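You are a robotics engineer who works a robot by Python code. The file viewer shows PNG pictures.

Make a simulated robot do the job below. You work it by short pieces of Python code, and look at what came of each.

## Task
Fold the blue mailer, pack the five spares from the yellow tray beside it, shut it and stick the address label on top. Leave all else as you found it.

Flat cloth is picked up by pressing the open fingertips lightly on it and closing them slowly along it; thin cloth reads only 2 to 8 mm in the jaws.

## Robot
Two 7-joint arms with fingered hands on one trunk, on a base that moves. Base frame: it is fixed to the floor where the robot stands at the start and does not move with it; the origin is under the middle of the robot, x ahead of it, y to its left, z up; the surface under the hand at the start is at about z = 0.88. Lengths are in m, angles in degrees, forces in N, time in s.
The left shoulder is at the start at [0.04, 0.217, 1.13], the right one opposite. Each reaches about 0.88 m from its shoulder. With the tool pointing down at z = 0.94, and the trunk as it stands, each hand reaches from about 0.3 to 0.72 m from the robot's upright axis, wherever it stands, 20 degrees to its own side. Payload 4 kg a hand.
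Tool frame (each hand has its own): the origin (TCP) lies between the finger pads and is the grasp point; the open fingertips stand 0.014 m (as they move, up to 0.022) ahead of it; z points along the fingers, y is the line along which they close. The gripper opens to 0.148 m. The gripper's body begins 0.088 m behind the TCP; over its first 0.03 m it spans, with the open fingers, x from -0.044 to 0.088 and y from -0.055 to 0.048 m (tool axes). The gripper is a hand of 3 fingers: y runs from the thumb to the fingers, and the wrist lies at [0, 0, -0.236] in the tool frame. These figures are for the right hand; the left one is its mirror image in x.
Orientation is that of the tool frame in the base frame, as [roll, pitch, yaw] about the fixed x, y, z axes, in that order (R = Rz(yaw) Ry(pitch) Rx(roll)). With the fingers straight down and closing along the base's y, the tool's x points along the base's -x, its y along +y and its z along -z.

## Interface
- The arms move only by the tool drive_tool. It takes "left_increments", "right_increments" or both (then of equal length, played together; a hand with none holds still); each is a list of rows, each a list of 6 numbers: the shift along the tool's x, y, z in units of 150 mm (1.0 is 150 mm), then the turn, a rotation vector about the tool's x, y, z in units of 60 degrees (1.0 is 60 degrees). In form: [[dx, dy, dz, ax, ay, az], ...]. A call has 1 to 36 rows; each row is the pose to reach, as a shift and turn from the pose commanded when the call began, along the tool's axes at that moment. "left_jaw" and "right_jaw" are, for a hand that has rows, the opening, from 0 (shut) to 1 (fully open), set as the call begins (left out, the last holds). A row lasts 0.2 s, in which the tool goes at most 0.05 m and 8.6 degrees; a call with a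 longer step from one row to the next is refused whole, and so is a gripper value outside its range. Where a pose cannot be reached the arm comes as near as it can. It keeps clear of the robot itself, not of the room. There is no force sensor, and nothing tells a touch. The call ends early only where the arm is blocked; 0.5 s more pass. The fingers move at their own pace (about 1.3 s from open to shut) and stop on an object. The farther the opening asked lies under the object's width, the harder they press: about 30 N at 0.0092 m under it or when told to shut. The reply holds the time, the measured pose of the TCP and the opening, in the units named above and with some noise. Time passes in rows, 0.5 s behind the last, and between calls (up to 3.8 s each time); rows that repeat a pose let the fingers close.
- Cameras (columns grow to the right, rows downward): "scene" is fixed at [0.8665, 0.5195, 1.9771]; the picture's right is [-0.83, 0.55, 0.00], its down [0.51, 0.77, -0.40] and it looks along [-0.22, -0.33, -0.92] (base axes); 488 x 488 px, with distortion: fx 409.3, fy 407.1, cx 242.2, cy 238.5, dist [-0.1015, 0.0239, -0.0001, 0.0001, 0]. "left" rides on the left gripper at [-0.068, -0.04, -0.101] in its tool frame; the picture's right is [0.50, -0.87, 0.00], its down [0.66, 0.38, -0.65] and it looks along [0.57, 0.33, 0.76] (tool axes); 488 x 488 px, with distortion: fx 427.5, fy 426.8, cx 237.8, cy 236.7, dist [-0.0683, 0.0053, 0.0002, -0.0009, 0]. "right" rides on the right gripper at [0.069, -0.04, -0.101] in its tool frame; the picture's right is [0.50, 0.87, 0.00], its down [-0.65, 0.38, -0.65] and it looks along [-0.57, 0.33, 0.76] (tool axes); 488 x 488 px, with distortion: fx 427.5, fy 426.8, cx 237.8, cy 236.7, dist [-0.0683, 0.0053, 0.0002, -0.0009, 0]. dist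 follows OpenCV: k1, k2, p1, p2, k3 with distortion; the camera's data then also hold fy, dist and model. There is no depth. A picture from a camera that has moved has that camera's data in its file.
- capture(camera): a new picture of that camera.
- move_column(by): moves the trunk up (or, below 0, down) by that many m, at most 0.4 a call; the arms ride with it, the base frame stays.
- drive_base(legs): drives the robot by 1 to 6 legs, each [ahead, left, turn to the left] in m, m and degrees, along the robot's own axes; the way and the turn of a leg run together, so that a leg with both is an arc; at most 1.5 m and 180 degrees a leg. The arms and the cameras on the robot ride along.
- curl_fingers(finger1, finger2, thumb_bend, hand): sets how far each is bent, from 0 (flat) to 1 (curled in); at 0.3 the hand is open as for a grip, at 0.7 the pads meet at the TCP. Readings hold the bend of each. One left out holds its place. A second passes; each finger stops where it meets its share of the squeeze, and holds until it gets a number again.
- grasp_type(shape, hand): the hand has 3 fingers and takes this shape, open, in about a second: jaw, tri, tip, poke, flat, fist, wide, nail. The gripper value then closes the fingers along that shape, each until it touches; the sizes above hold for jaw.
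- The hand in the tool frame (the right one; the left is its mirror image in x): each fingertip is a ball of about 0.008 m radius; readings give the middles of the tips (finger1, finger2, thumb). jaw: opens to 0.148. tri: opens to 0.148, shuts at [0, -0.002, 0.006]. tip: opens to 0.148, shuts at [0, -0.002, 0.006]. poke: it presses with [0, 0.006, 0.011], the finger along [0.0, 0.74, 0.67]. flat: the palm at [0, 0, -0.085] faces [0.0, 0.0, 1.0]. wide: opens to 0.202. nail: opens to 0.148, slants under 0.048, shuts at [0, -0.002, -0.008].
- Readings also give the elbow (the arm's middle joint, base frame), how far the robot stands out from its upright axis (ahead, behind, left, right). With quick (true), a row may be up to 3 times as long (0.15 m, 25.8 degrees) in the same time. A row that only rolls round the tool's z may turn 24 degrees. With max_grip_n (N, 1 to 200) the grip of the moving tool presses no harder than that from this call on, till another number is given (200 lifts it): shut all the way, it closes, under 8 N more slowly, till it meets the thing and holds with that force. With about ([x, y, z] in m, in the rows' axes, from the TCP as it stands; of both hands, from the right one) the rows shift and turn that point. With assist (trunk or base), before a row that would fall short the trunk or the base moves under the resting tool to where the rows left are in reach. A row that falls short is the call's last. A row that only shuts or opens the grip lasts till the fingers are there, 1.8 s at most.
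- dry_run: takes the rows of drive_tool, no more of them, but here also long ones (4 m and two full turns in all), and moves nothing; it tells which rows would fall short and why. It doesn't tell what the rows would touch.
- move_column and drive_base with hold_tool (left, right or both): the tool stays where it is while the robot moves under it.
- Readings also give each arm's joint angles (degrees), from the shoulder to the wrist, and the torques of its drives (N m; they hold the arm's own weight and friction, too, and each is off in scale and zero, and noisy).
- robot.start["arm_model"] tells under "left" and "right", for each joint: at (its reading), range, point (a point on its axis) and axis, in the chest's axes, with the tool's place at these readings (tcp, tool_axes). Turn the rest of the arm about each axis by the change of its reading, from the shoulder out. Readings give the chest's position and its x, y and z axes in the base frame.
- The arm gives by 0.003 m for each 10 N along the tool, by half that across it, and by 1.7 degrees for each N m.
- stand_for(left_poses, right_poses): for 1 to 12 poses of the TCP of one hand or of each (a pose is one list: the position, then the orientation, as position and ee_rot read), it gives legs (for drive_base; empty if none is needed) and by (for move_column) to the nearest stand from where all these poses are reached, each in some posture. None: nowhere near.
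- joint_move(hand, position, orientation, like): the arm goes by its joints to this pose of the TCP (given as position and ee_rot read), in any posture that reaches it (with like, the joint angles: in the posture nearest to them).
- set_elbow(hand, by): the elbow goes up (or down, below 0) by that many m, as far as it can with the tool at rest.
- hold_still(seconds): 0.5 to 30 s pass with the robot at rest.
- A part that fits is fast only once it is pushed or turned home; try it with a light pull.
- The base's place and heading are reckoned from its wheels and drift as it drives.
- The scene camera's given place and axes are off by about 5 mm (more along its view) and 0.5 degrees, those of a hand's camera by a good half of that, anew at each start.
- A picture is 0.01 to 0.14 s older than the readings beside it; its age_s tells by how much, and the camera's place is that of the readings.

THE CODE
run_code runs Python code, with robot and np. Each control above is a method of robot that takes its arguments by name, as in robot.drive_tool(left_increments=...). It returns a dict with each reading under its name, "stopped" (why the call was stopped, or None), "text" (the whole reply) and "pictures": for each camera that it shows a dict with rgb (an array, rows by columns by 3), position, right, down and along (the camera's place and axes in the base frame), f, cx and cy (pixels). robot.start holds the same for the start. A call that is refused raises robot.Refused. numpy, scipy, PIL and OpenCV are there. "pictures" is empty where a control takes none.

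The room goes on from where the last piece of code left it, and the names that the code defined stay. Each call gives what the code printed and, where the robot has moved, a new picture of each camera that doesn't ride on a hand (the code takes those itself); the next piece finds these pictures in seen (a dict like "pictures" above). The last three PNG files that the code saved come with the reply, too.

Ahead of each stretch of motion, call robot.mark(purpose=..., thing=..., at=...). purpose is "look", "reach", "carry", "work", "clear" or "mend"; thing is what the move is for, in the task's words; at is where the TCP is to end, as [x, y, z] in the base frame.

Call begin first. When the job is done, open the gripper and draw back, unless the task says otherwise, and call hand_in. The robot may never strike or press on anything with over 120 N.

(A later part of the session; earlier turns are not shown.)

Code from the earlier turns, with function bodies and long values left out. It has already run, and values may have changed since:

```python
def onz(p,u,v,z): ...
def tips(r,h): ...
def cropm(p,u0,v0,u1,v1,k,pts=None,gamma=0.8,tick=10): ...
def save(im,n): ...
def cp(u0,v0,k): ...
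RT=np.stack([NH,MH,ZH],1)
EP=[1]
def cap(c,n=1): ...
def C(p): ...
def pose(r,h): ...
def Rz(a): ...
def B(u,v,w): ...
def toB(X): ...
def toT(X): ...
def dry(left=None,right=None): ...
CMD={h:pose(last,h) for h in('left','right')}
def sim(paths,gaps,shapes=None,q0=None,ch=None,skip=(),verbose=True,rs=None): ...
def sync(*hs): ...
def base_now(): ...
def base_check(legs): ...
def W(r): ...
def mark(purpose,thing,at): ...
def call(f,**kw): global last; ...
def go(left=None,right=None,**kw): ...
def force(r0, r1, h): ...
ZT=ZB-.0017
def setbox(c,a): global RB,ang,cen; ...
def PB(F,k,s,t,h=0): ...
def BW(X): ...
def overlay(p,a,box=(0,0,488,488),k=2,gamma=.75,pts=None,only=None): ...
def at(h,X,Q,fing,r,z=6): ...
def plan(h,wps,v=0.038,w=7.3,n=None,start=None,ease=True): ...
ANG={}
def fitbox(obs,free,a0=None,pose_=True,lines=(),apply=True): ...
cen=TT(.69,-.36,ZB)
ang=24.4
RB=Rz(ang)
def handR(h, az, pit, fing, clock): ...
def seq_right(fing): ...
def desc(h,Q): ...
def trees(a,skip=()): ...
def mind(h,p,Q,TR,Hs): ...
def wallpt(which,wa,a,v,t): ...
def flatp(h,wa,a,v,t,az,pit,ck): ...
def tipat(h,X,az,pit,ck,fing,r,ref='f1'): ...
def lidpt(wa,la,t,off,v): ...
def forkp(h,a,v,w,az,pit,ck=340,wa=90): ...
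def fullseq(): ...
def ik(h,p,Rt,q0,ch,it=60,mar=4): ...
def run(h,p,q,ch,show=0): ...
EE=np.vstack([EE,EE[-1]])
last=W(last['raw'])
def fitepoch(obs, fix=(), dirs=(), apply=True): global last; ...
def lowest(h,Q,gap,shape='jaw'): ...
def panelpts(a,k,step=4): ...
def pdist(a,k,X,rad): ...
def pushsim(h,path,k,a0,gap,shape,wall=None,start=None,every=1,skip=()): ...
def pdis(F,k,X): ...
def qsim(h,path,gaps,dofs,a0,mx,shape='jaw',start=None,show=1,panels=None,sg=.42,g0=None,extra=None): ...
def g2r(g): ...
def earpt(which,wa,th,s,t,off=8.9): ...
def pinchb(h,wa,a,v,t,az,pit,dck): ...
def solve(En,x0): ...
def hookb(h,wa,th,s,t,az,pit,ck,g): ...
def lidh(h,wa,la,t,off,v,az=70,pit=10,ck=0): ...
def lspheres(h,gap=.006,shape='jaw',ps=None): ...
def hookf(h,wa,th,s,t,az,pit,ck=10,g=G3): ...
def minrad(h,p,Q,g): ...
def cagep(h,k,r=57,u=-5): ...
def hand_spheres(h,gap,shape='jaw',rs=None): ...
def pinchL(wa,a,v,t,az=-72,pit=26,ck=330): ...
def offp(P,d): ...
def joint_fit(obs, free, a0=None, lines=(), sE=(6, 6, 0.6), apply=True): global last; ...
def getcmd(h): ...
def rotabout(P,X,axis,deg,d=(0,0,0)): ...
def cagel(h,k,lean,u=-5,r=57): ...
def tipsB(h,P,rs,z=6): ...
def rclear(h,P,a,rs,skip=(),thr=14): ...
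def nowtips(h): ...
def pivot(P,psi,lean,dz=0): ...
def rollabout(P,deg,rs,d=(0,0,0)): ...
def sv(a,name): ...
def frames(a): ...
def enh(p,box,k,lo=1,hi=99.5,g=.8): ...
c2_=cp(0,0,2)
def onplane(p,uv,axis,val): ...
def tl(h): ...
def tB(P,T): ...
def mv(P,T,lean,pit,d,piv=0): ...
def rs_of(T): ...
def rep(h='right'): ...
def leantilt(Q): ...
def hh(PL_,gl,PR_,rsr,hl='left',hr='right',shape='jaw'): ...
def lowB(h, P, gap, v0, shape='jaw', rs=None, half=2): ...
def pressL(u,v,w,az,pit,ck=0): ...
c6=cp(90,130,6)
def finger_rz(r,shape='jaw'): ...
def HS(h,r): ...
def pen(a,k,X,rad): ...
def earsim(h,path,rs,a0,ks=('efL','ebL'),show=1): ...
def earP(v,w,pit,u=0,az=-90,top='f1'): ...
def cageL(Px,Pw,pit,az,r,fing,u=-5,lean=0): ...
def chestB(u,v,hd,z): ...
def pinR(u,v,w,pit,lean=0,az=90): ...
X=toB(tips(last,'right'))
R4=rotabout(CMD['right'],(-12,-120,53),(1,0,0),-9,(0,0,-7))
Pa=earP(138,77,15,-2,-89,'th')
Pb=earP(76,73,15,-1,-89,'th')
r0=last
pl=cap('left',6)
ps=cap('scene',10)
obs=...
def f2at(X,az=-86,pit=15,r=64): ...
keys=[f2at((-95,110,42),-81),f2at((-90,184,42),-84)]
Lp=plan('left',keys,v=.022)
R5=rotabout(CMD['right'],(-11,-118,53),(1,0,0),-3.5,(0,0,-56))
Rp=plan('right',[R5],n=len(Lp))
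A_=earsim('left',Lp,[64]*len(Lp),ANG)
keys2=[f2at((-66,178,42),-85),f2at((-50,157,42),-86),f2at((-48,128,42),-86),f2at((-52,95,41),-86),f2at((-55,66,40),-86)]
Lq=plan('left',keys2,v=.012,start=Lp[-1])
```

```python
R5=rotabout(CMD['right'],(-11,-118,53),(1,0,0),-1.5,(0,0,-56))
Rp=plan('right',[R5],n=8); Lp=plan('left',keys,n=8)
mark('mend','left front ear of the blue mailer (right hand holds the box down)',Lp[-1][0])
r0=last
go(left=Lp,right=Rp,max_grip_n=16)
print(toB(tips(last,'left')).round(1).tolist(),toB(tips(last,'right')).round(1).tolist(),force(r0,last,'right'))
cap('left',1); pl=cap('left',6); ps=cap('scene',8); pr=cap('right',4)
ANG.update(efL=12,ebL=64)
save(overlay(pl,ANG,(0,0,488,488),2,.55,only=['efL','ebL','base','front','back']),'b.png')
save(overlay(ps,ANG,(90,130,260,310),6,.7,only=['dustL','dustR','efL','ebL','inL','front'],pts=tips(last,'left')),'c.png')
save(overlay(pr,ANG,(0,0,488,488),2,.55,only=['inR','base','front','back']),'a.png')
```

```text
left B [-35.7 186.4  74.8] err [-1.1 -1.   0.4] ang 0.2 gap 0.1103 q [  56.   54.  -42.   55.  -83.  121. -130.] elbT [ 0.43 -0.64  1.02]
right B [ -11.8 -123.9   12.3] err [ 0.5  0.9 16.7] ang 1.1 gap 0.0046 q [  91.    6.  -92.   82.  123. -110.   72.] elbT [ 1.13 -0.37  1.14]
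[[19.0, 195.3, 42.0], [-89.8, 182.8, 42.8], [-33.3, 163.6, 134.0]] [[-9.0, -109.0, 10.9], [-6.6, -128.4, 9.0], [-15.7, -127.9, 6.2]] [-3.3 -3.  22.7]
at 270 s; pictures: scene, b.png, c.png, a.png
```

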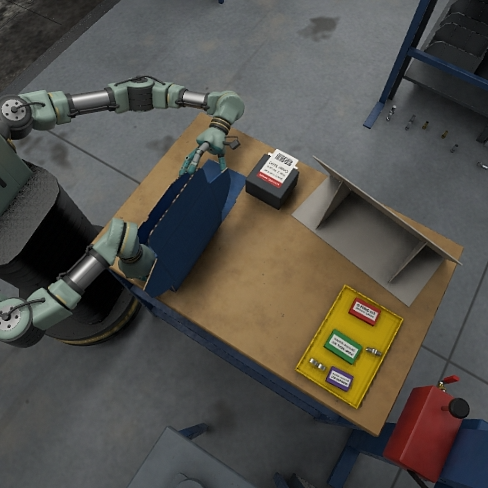

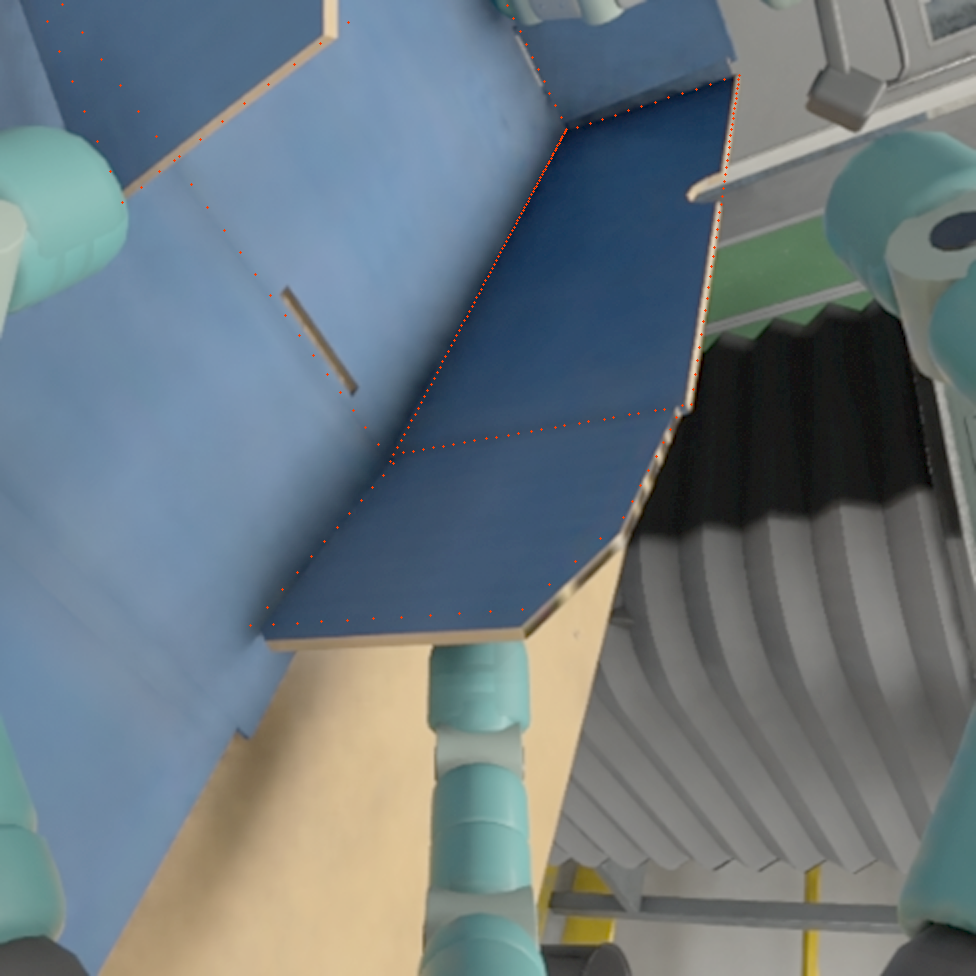

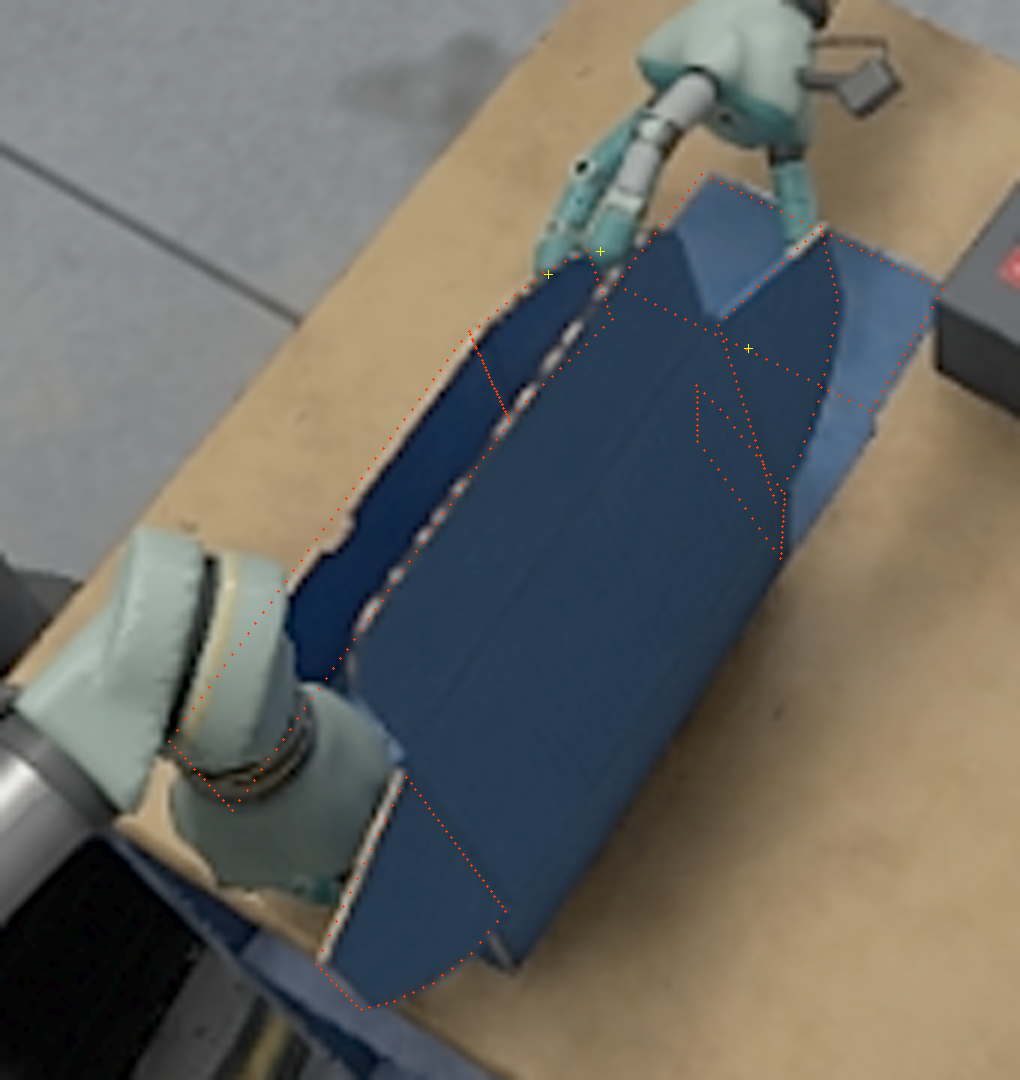

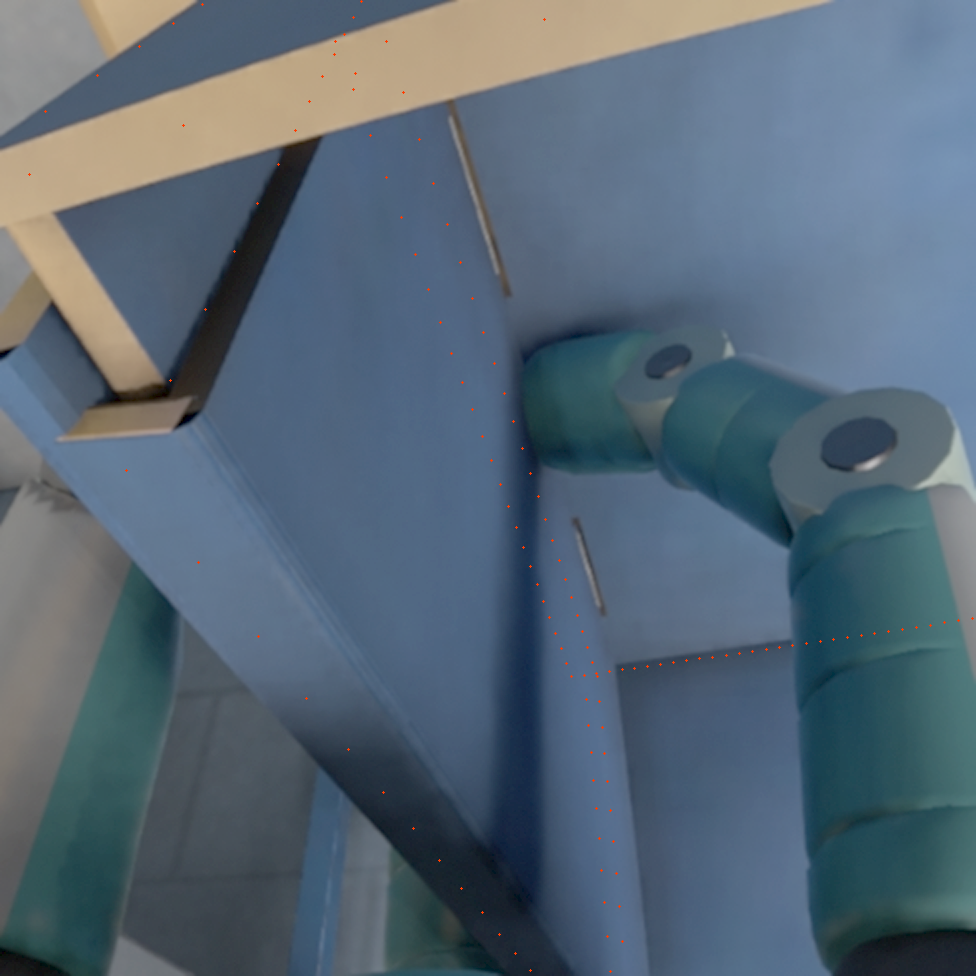

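```python
R6=rotabout(CMD['right'],(-11,-118,-7),(1,0,0),-2,(0,0,-3))
Lp=plan('left',[f2at((-66,179,42),-85),f2at((-49,160,42),-85)],v=.011)
mark('work','left front ear of the blue mailer',Lp[-1][0])
r0=last
go(left=Lp,right=plan('right',[R6],n=2),max_grip_n=35)
print(toB(tips(last,'left')).round(1).tolist(),toB(tips(last,'right')).round(1).tolist(),force(r0,last,'left'),force(r0,last,'right'))
cap('left',1); pl=cap('left',6); ps=cap('scene',8)
ANG.update(efL=50,ebL=64)
save(overlay(pl,ANG,(0,0,488,488),2,.55,only=['efL','ebL','base','front','back']),'b.png')
save(overlay(ps,ANG,(90,130,260,310),6,.7,only=['dustL','dustR','efL','ebL','inL','front'],pts=tips(last,'left')),'c.png')
```

```text
left B [  6.6 162.4  73.9] err [ 0.1  0.  -0.5] ang 0.3 gap 0.1107 q [  63.   46.  -47.   44.  -88.  125. -135.] elbT [ 0.46 -0.58  1.02]
right B [ -11.2 -122.3   12.6] err [ 1.1  2.4 19.8] ang 1.3 gap 0.005 q [  92.    5.  -93.   81.  124. -111.   73.] elbT [ 1.12 -0.38  1.14]
[[61.4, 169.9, 41.0], [-48.6, 160.8, 41.4], [8.5, 139.5, 133.1]] [[-6.6, -107.3, 10.4], [-6.1, -126.9, 9.5], [-14.1, -126.1, 7.1]] [-2.4  4.9  0.1] [-1.9  0.1  2.9]
at 272 s; pictures: scene, b.png, c.png
```

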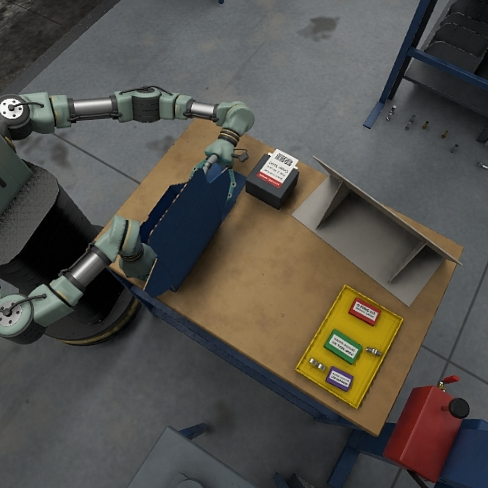

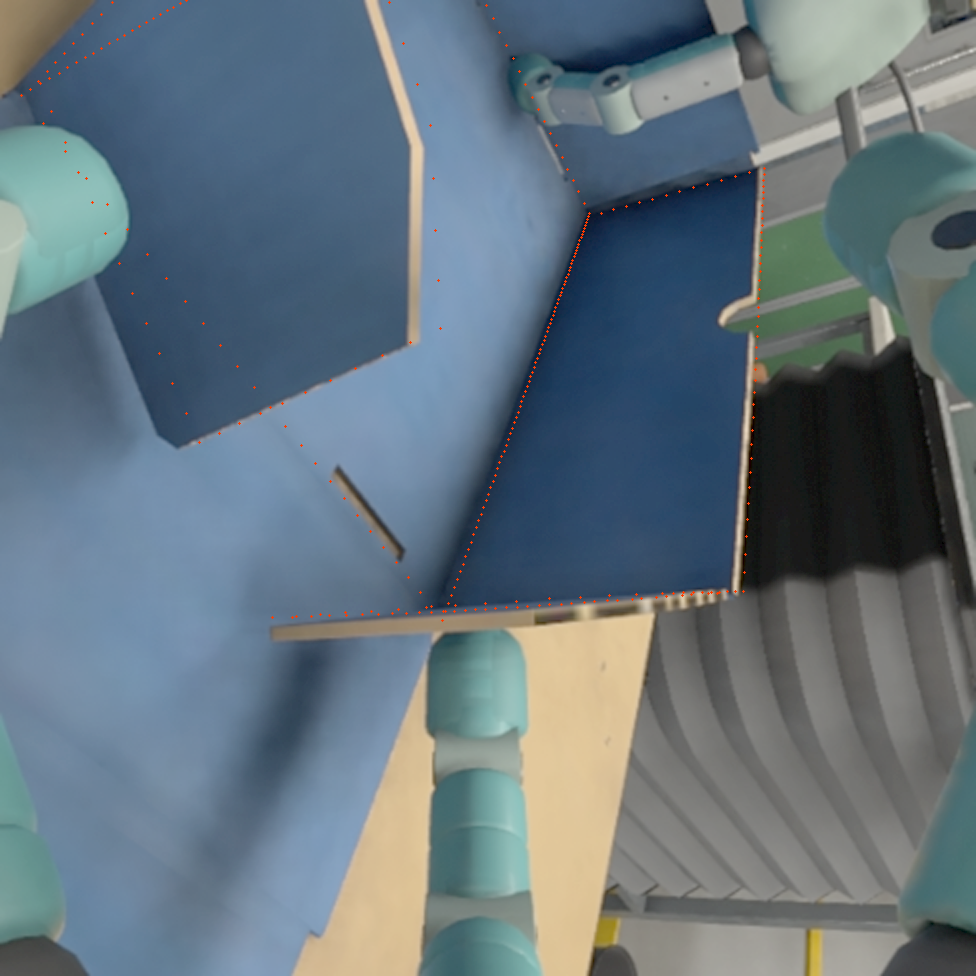

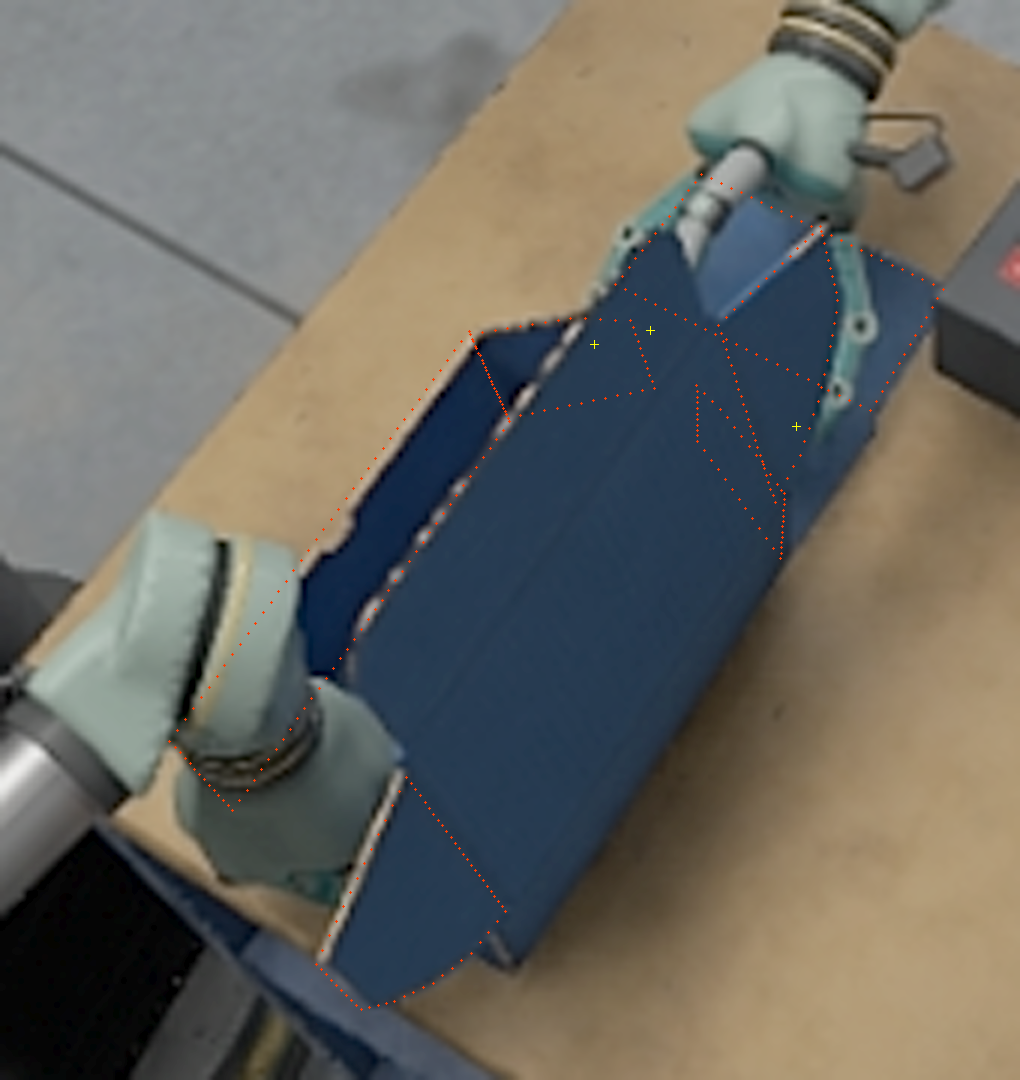

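```python
Lp=plan('left',[f2at((-47,128,42),-85),f2at((-51,95,41),-85),f2at((-55,62,40),-84.5)],v=.013)
earsim('left',Lp[-2:],[64]*2,dict(ANG,efL=150,ebL=150,front=84.5,back=84.5))
mark('work','left ears of the blue mailer',Lp[-1][0])
r0=last
go(left=Lp)
print(toB(tips(last,'left')).round(1).tolist(),force(r0,last,'left'))
cap('left',1); pl=cap('left',6); ps=cap('scene',8)
ANG.update(efL=163,ebL=160)
save(overlay(pl,ANG,(0,0,488,488),2,.55,only=['efL','ebL','base','front','back']),'b.png')
save(overlay(ps,ANG,(90,130,260,310),6,.7,only=['dustL','dustR','efL','ebL','inL','front'],pts=tips(last,'left')),'c.png')
```

```text
0 [ 1. 69. 73.] r64 efL 162 f2 s53 t39 d1 | ebL 159 f1tip s50 t38 d0 | dustL:-2cam
1 [ 0. 65. 72.] r64 efL 164 f2 s56 t39 d1 | ebL 160 f1tip s54 t38 d0 | dustL:-1cam
left B [ 0.1 64.  73.6] err [-0.3 -0.8  1.2] ang 0.3 gap 0.1114 q [  50.   45.  -35.   71.  -83.  101. -107.] elbT [ 0.46 -0.61  0.97]
[[54.3, 71.5, 43.0], [-54.9, 61.8, 40.9], [2.1, 41.1, 132.8]] [-0.1 -2.8 -0. ]
at 275 s; pictures: scene, b.png, c.png
```

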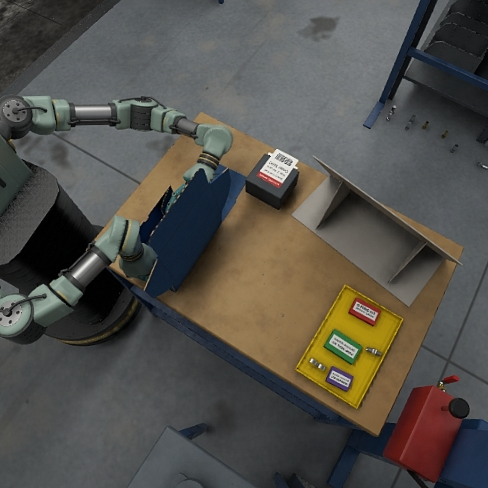

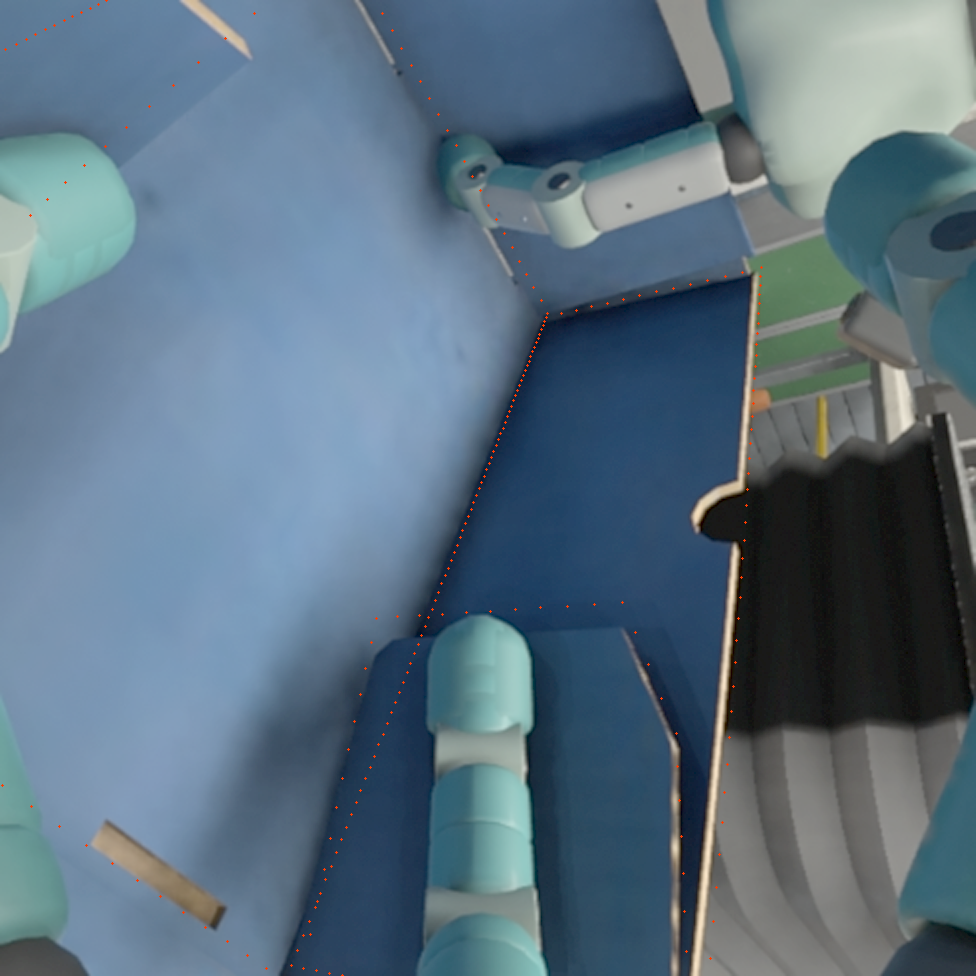

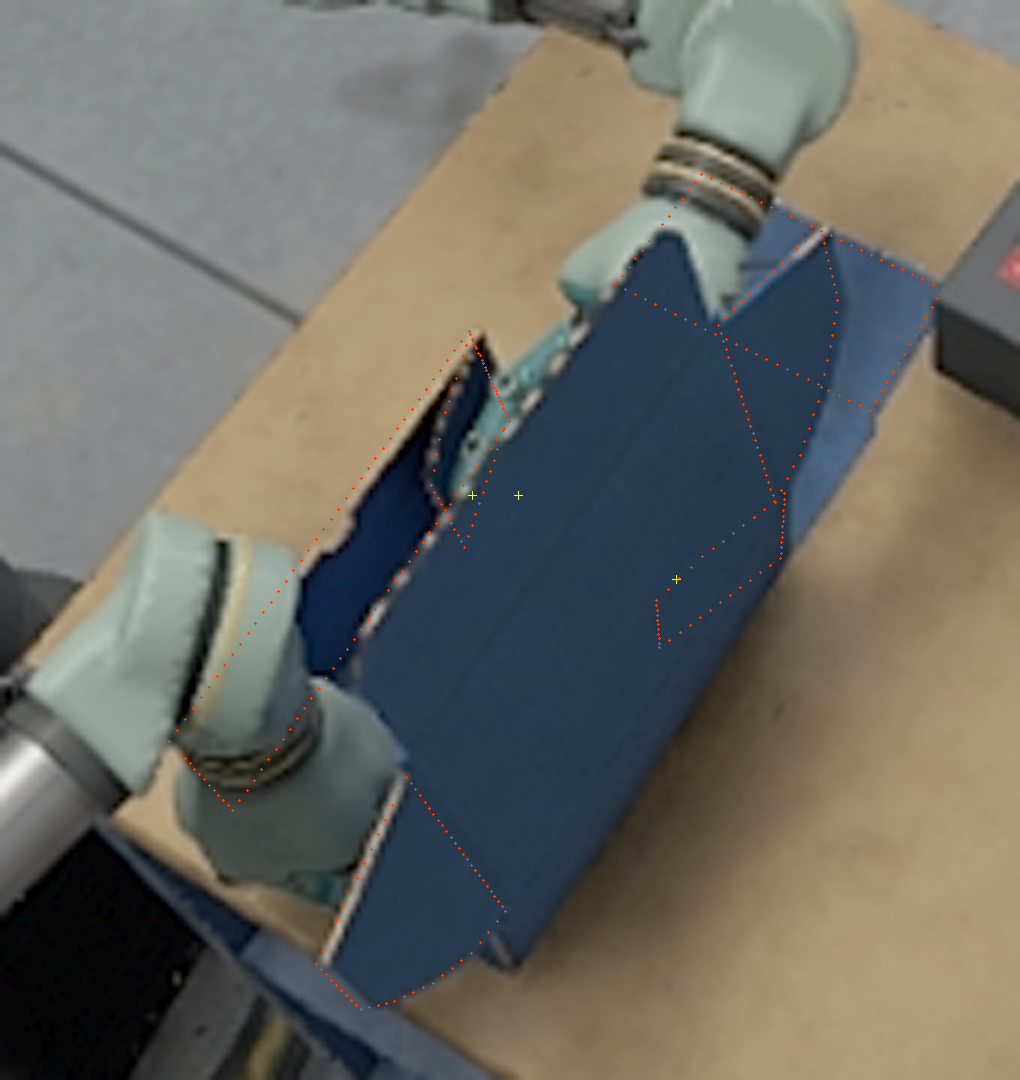

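```python
Lw=[earP(130,76,15,-2,-85,'th'),earP(205,90,13,-22,-82,'th')]
Lp=plan('left',Lw,v=.025)
R7=offp(CMD['right'],[0,0,.0235])
Rp=[CMD['right']]*4+plan('right',[R7],n=len(Lp)-4)
mark('clear','left ears of the blue mailer',Lp[-1][0])
r0=last
go(left=Lp,right=Rp,left_jaw=.485,max_grip_n=35)
print(toB(tips(last,'left')).round(1).tolist(),toB(tips(last,'right')).round(1).tolist(),force(r0,last,'right'))
cap('left',1); pl=cap('left',6); ps=cap('scene',8)
ANG.update(efL=87,ebL=85)
save(overlay(pl,ANG,(0,0,488,488),2,.55,only=['efL','ebL','base','front','back']),'b.png')
save(overlay(ps,ANG,(90,130,260,310),6,.7,only=['dustL','dustR','efL','ebL','inL','front'],pts=tips(last,'left')),'c.png')
print(base_now())
```

```text
left B [-22.7 205.5  91.8] err [-0.7  0.5  1.8] ang 0.3 gap 0.097 q [  59.   54.  -43.   49.  -84.  125. -133.] elbT [ 0.43 -0.63  1.03]
right B [ -11.9 -124.4   18. ] err [0.4 0.3 1.7] ang 0.6 gap 0.0046 q [  93.    5.  -93.   82.  126. -111.   74.] elbT [ 1.12 -0.38  1.15]
[[26.2, 213.6, 61.9], [-71.1, 199.1, 63.9], [-19.6, 187.0, 144.4]] [[-7.5, -110.5, 15.4], [-6.8, -129.1, 14.9], [-15.7, -129.3, 12.3]] [  3.2   6.2 -34.1]
[ 0.95660704 -0.81193946 97.91401998]
at 278 s; pictures: scene, b.png, c.png
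```

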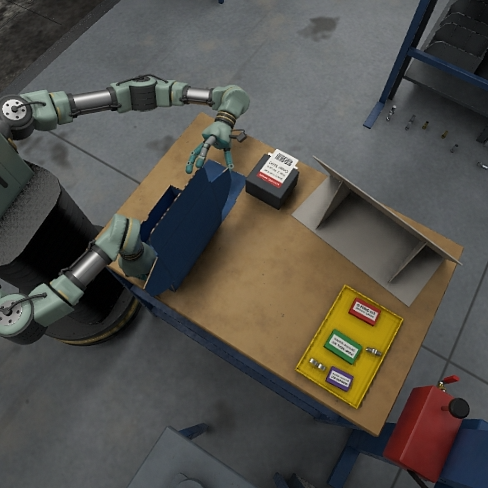

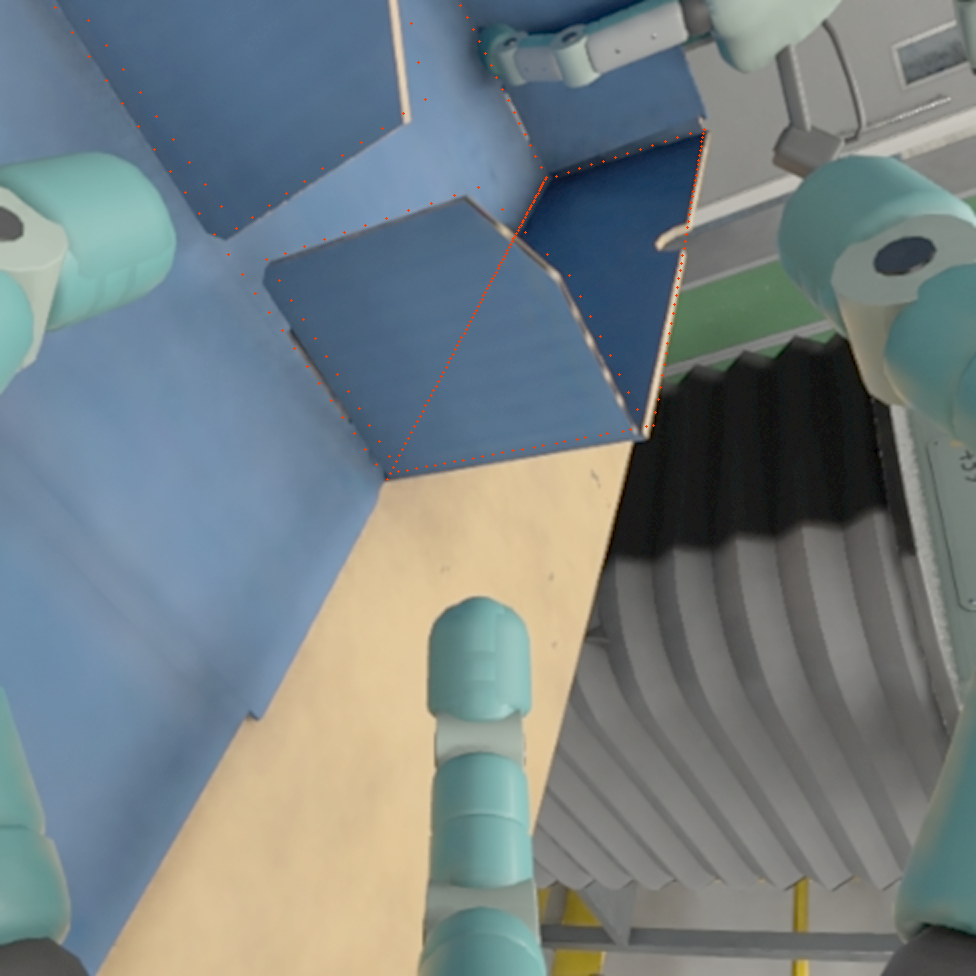

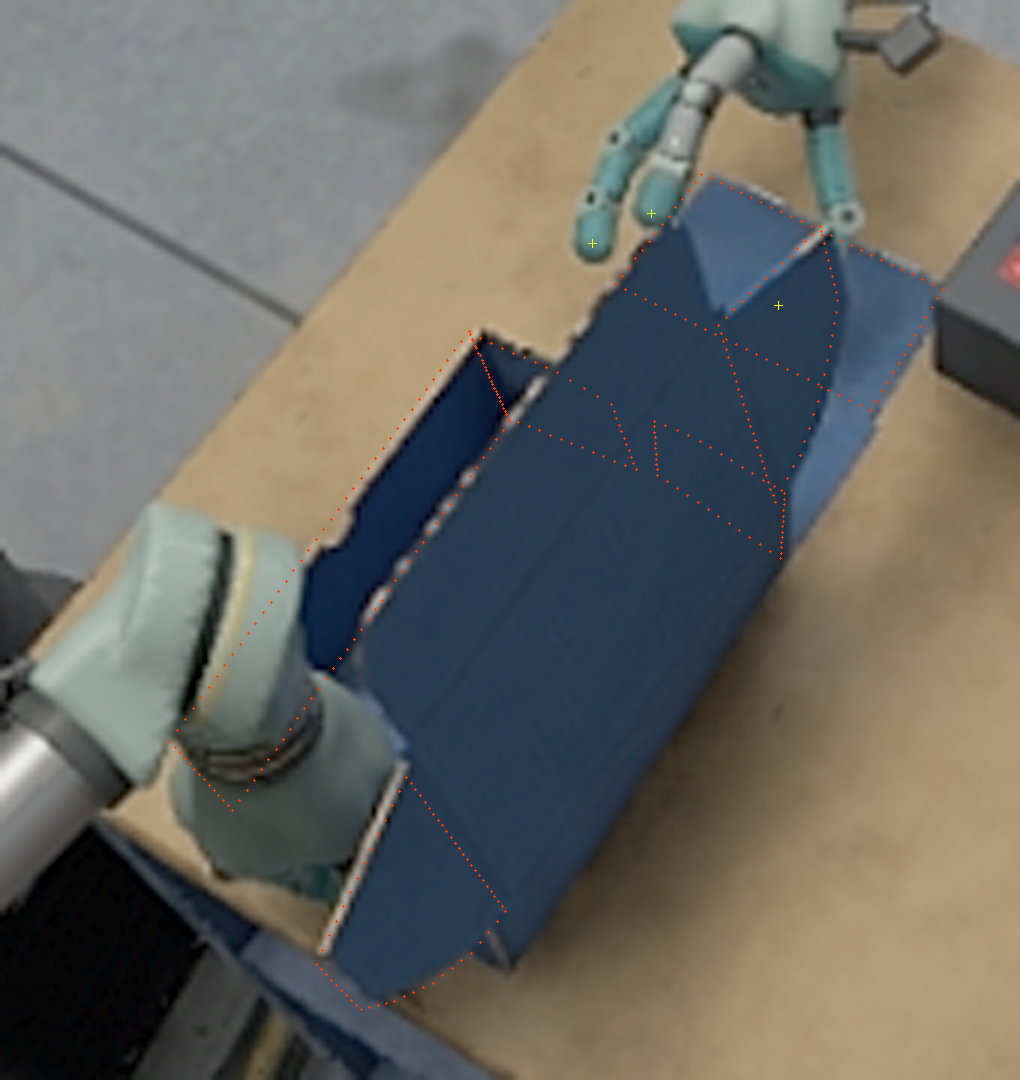

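```python
def legT(d,hd,turn=0):
    h_=np.radians(hd); return [float(d[0]*np.cos(h_)+d[1]*np.sin(h_)),float(-d[0]*np.sin(h_)+d[1]*np.cos(h_)),turn]
b=base_now(); d1=np.array([-.245,-.087]); leg=legT(d1,b[2]); print(leg); base_check([leg])
relR=(np.linalg.inv(pose(last,'right')[1])@(cen-pose(last,'right')[0]), pose(last,'right')[1].T@RB)
mark('carry','blue mailer',pose(last,'right')[0]+RT@[d1[0],d1[1],0])
p0,Q0=pose(last,'right'); cm0={h:(CMD[h][0]-pose(last,h)[0]) for h in CMD}
call('drive_base',legs=[leg]); print(base_now(), last['text'][-300:])
EP[0]+=1; EE=np.vstack([EE,EE[-1]]); last=W(last['raw']); sync()
p1,Q1=pose(last,'right'); dR=Q1@Q0.T; da=np.degrees(np.arctan2(dR[1,0],dR[0,0])); c=p1+Rz(da)@(cen-p0); c[2]=cen[2]; setbox(c,ang+da)
cap('left',1); pl=cap('left',6); ps=cap('scene',8)
save(overlay(pl,ANG,(0,0,488,488),2,.55,only=['efL','ebL','base','front','back']),'b.png')
save(overlay(ps,ANG,(90,40,260,250),5,.7,only=['dustL','dustR','efL','ebL','inL','front'],pts=tips(last,'left')),'c.png')
```

```text
[-0.05243810069572146, 0.25464533295433744, 0]
end [ 0.712 -0.899 97.914] min table dist 0.322 {('left', 'disp'): (np.float64(0.063), 'f1'), ('left', 'table'): (np.float64(0.057), 'f2'), ('right', 'table'): (np.float64(0.008), 'f1tip')}
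[ 0.70308385 -0.89884972 97.71401998] lbow: [1.0085, -0.0771, 1.1483]
trunk travel left (down, up): [-0.299, 0.207]
robot x, y, heading: [1.0316, -0.5363, 121.1]
stands out: [0.623, 0.276, 0.643, 0.282]
chest position: [1.0248, -0.5349, 1.1274]
chest axes: [[-0.5141, 0.8577, -0.0049], [-0.8577, -0.5141, -0.0019], [-0.0042, 0.0032, 1.0]]
box T [ 0.4806 -0.3856  0.8821] yaw T 92.28
at 280 s; pictures: scene, b.png, c.png
```

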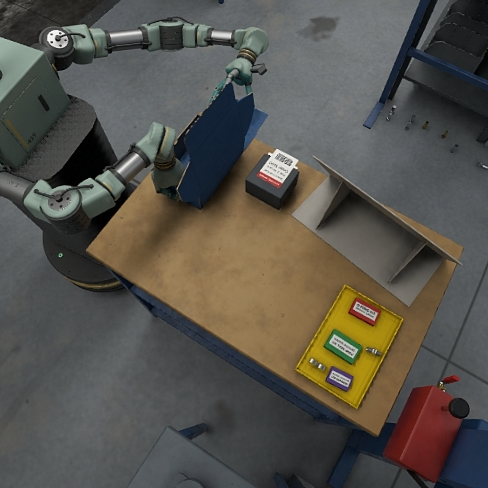

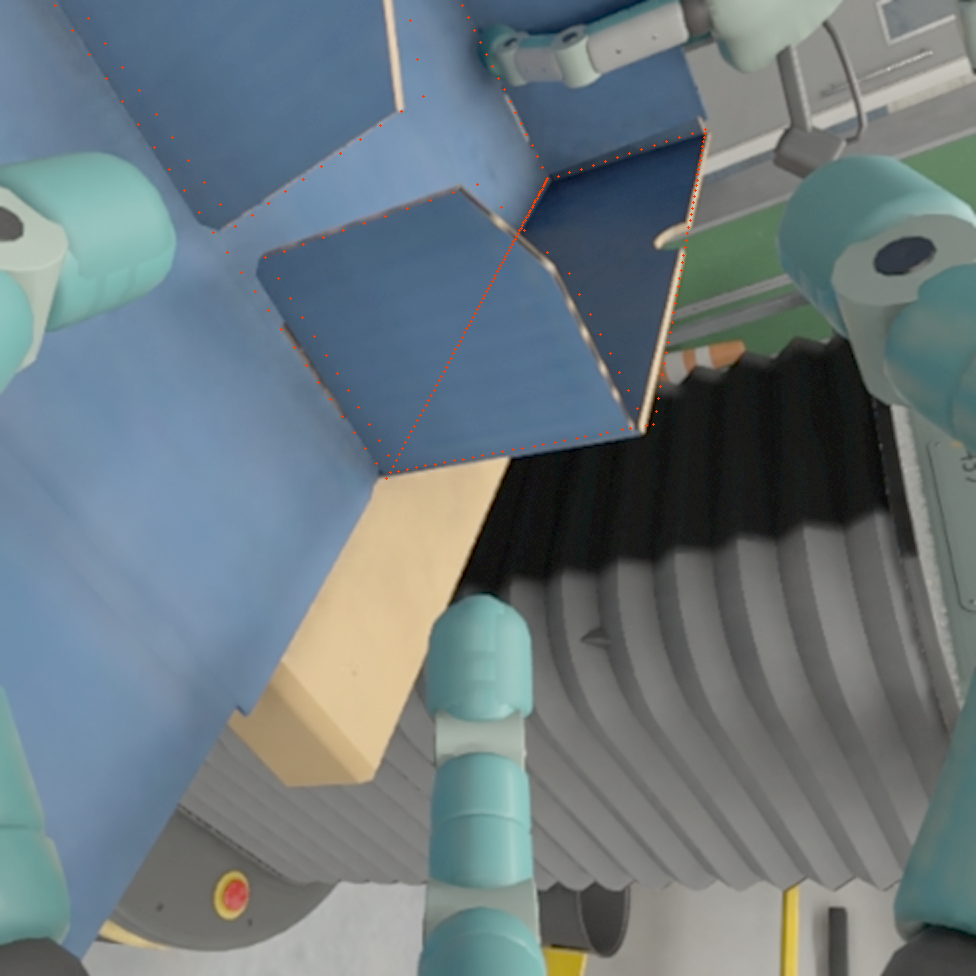

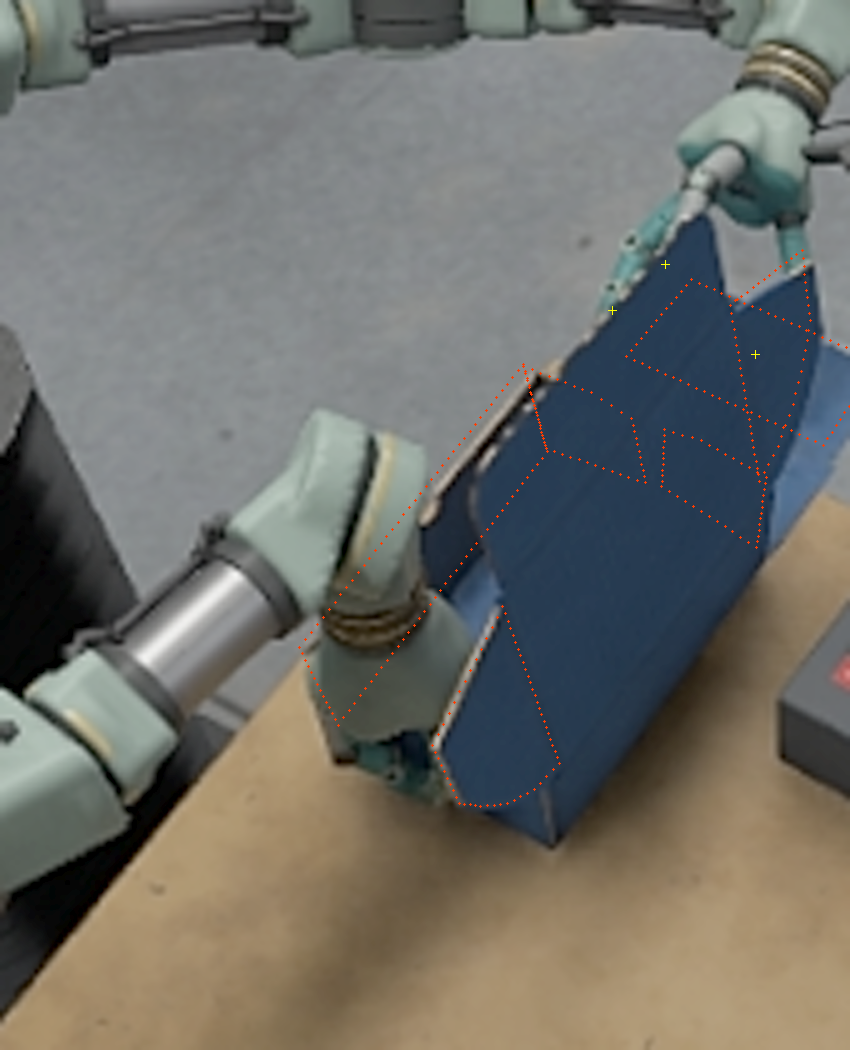

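```python
b=base_now(); tgt=toT(B(-500,115,0)); d2=tgt[:2]-b[:2]; leg=legT(d2,b[2]); print(tgt.round(3),leg)
pL,pR=pose(last,'left'),pose(last,'right')
mark('reach','left side wall of the blue mailer',pL[0])
call('drive_base',legs=[leg],hold_tool='both'); print(base_now())
EP[0]+=1; EE=np.vstack([EE,EE[-1]]); last=W(last['raw']); sync()
print(toB(pose(last,'left')[0]).round(1),toB(pose(last,'right')[0]).round(1),last['left_joint angles'],last['right_joint angles'])
cap('left',1); pl=cap('left',6); ps=cap('scene',8); pr=cap('right',4)
save(overlay(pl,ANG,(0,0,488,488),2,.55,only=['efL','ebL','base','front','back','outL']),'b.png')
save(overlay(ps,ANG,(130,40,290,230),5,.7,only=['dustL','dustR','efL','ebL','inL','front'],pts=tips(last,'left')),'c.png')
save(overlay(pr,ANG,(0,0,488,488),2,.55,only=['inR','base','front','back']),'a.png')
```

```text
[ 0.386 -0.89   0.882] [0.05157028708856957, 0.31336046579658333, 0]
[ 0.37740099 -0.89136363 97.51401998]
[-25.3 210.5  92.4] [ -11.8 -117.2   17.9] [43.0, 38.6, -36.6, 106.3, -86.9, 67.4, -66.8] [92.5, 53.5, -91.4, 113.3, 123.8, -112.5, 57.1]
at 287 s; pictures: scene, b.png, c.png, a.png
```

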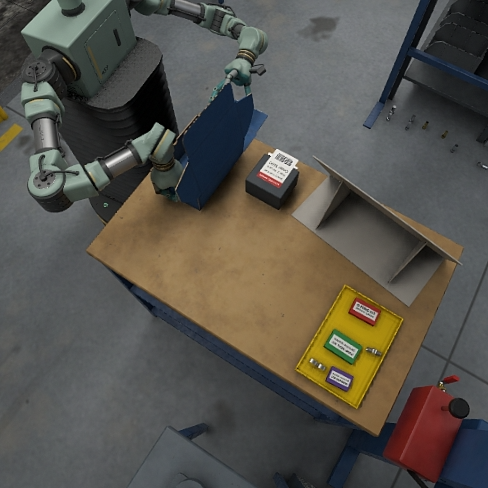

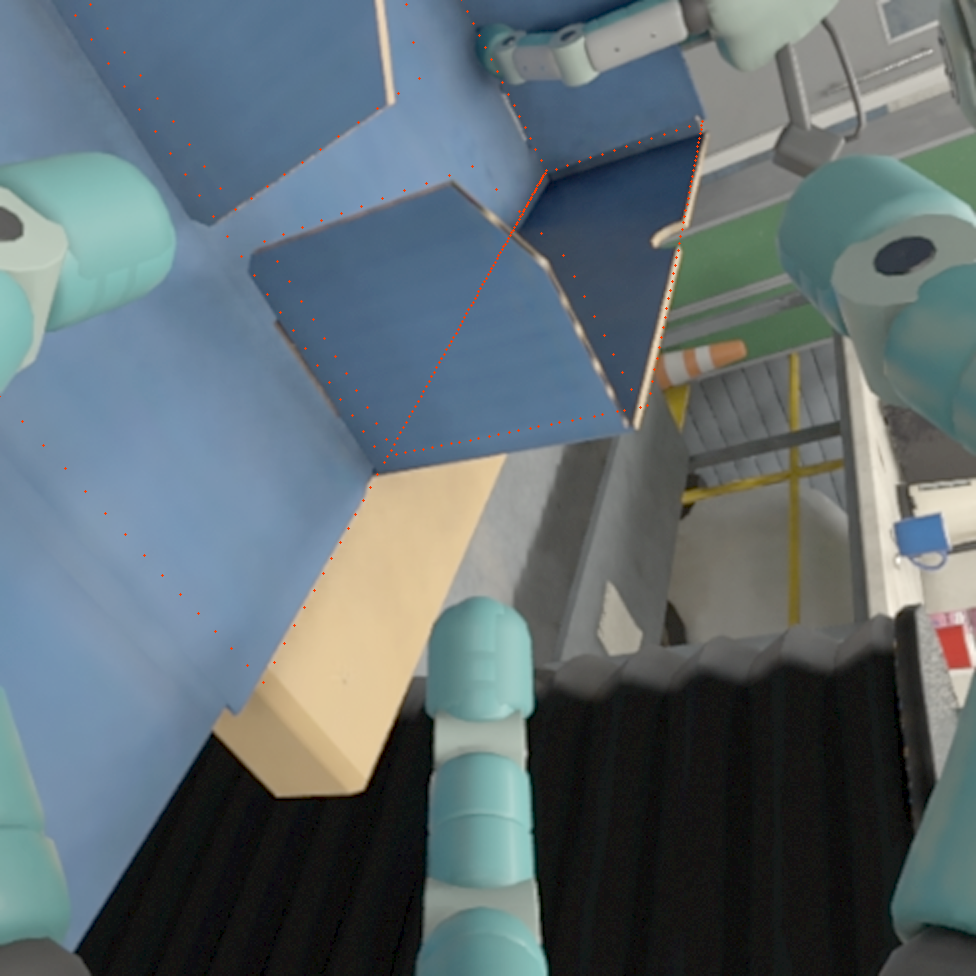

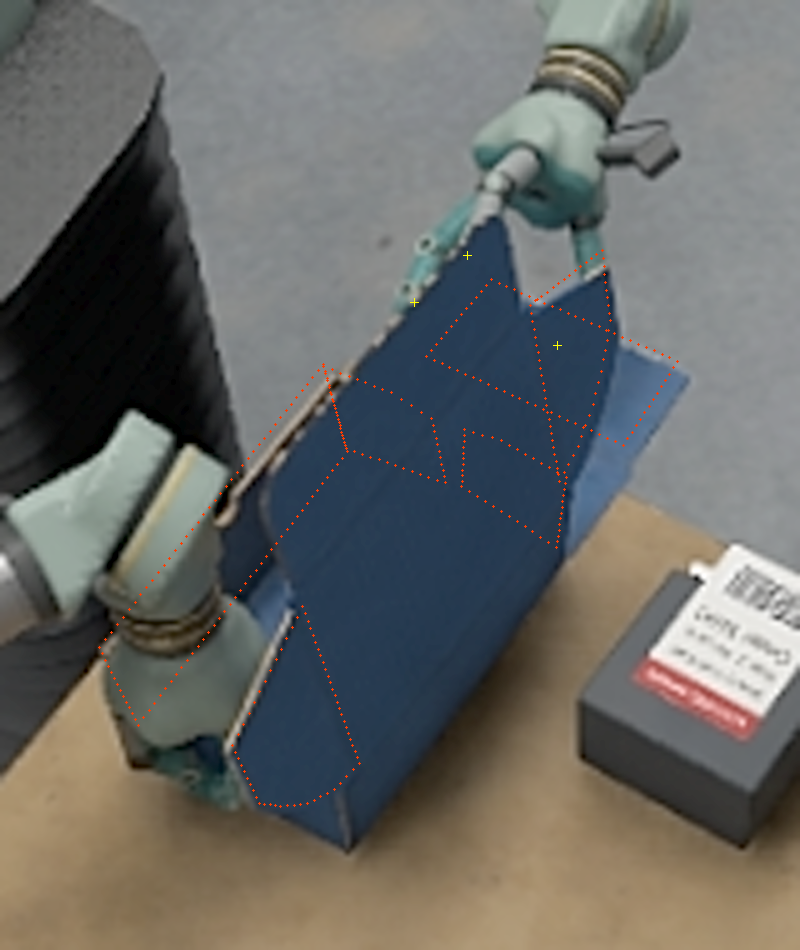

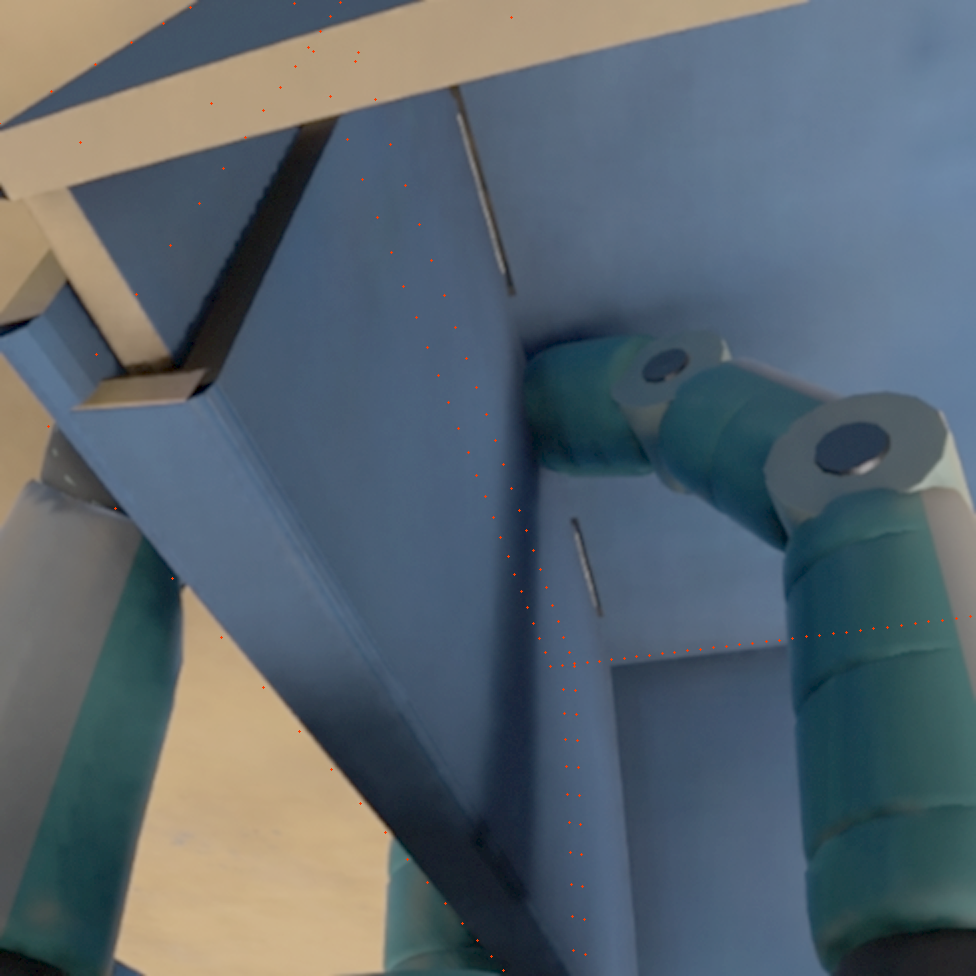

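```python
c5=cp(130,40,5)
obs=[('dustL',74,122,ps,c5(606,267)),('lid',154,112,ps,c5(523,310)),('lid',154,-112,ps,c5(295,607)),('dustR',74,122,ps,c5(230,748)),('base',79.5,-123,ps,c5(350,850)),('inL',80,73,ps,c5(689,378)),
 ('base',-79.5,121.5,pl,c2_(374,475)),('front',82.5,120,pl,c2_(636,428)),('front',82.5,-120,pl,c2_(706,131)),('efL',75,64.5,pl,c2_(452,182)),('ebL',75,64.5,pl,c2_(392,103)),('outL',84,-79.5,pl,c2_(232,713))]
joint_fit(obs,['back','lid','ebL','efL','front'],sE=(10,10,.6))
print(toB(tips(last,'right')).round(1).tolist(), base_now())
PL=C(pl); print('table corner',toT(onz(PL,*c2_(366,790),ZT)).round(4),'edge',toB(onz(PL,*c2_(262,675),ZT)).round(1))
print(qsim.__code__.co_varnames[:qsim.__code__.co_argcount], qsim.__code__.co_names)
```

```text
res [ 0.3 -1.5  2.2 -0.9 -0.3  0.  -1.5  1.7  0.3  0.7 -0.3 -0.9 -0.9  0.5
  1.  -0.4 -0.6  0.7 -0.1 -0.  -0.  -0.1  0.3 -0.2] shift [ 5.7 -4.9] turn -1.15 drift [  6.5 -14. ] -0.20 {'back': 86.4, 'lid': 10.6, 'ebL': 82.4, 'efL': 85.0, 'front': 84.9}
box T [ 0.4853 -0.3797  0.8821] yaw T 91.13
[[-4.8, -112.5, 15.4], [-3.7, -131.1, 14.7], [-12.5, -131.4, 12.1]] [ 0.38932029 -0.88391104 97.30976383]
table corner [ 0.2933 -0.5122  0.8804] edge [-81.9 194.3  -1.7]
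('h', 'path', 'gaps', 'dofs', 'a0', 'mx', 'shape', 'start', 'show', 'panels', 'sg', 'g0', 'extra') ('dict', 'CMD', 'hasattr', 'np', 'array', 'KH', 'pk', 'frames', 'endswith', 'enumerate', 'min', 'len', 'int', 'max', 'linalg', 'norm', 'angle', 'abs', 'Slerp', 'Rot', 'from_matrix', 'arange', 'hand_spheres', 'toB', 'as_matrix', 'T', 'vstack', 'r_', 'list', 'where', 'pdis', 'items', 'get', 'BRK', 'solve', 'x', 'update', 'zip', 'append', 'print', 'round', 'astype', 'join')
at 287 s; pictures: none, as the robot has not moved
```

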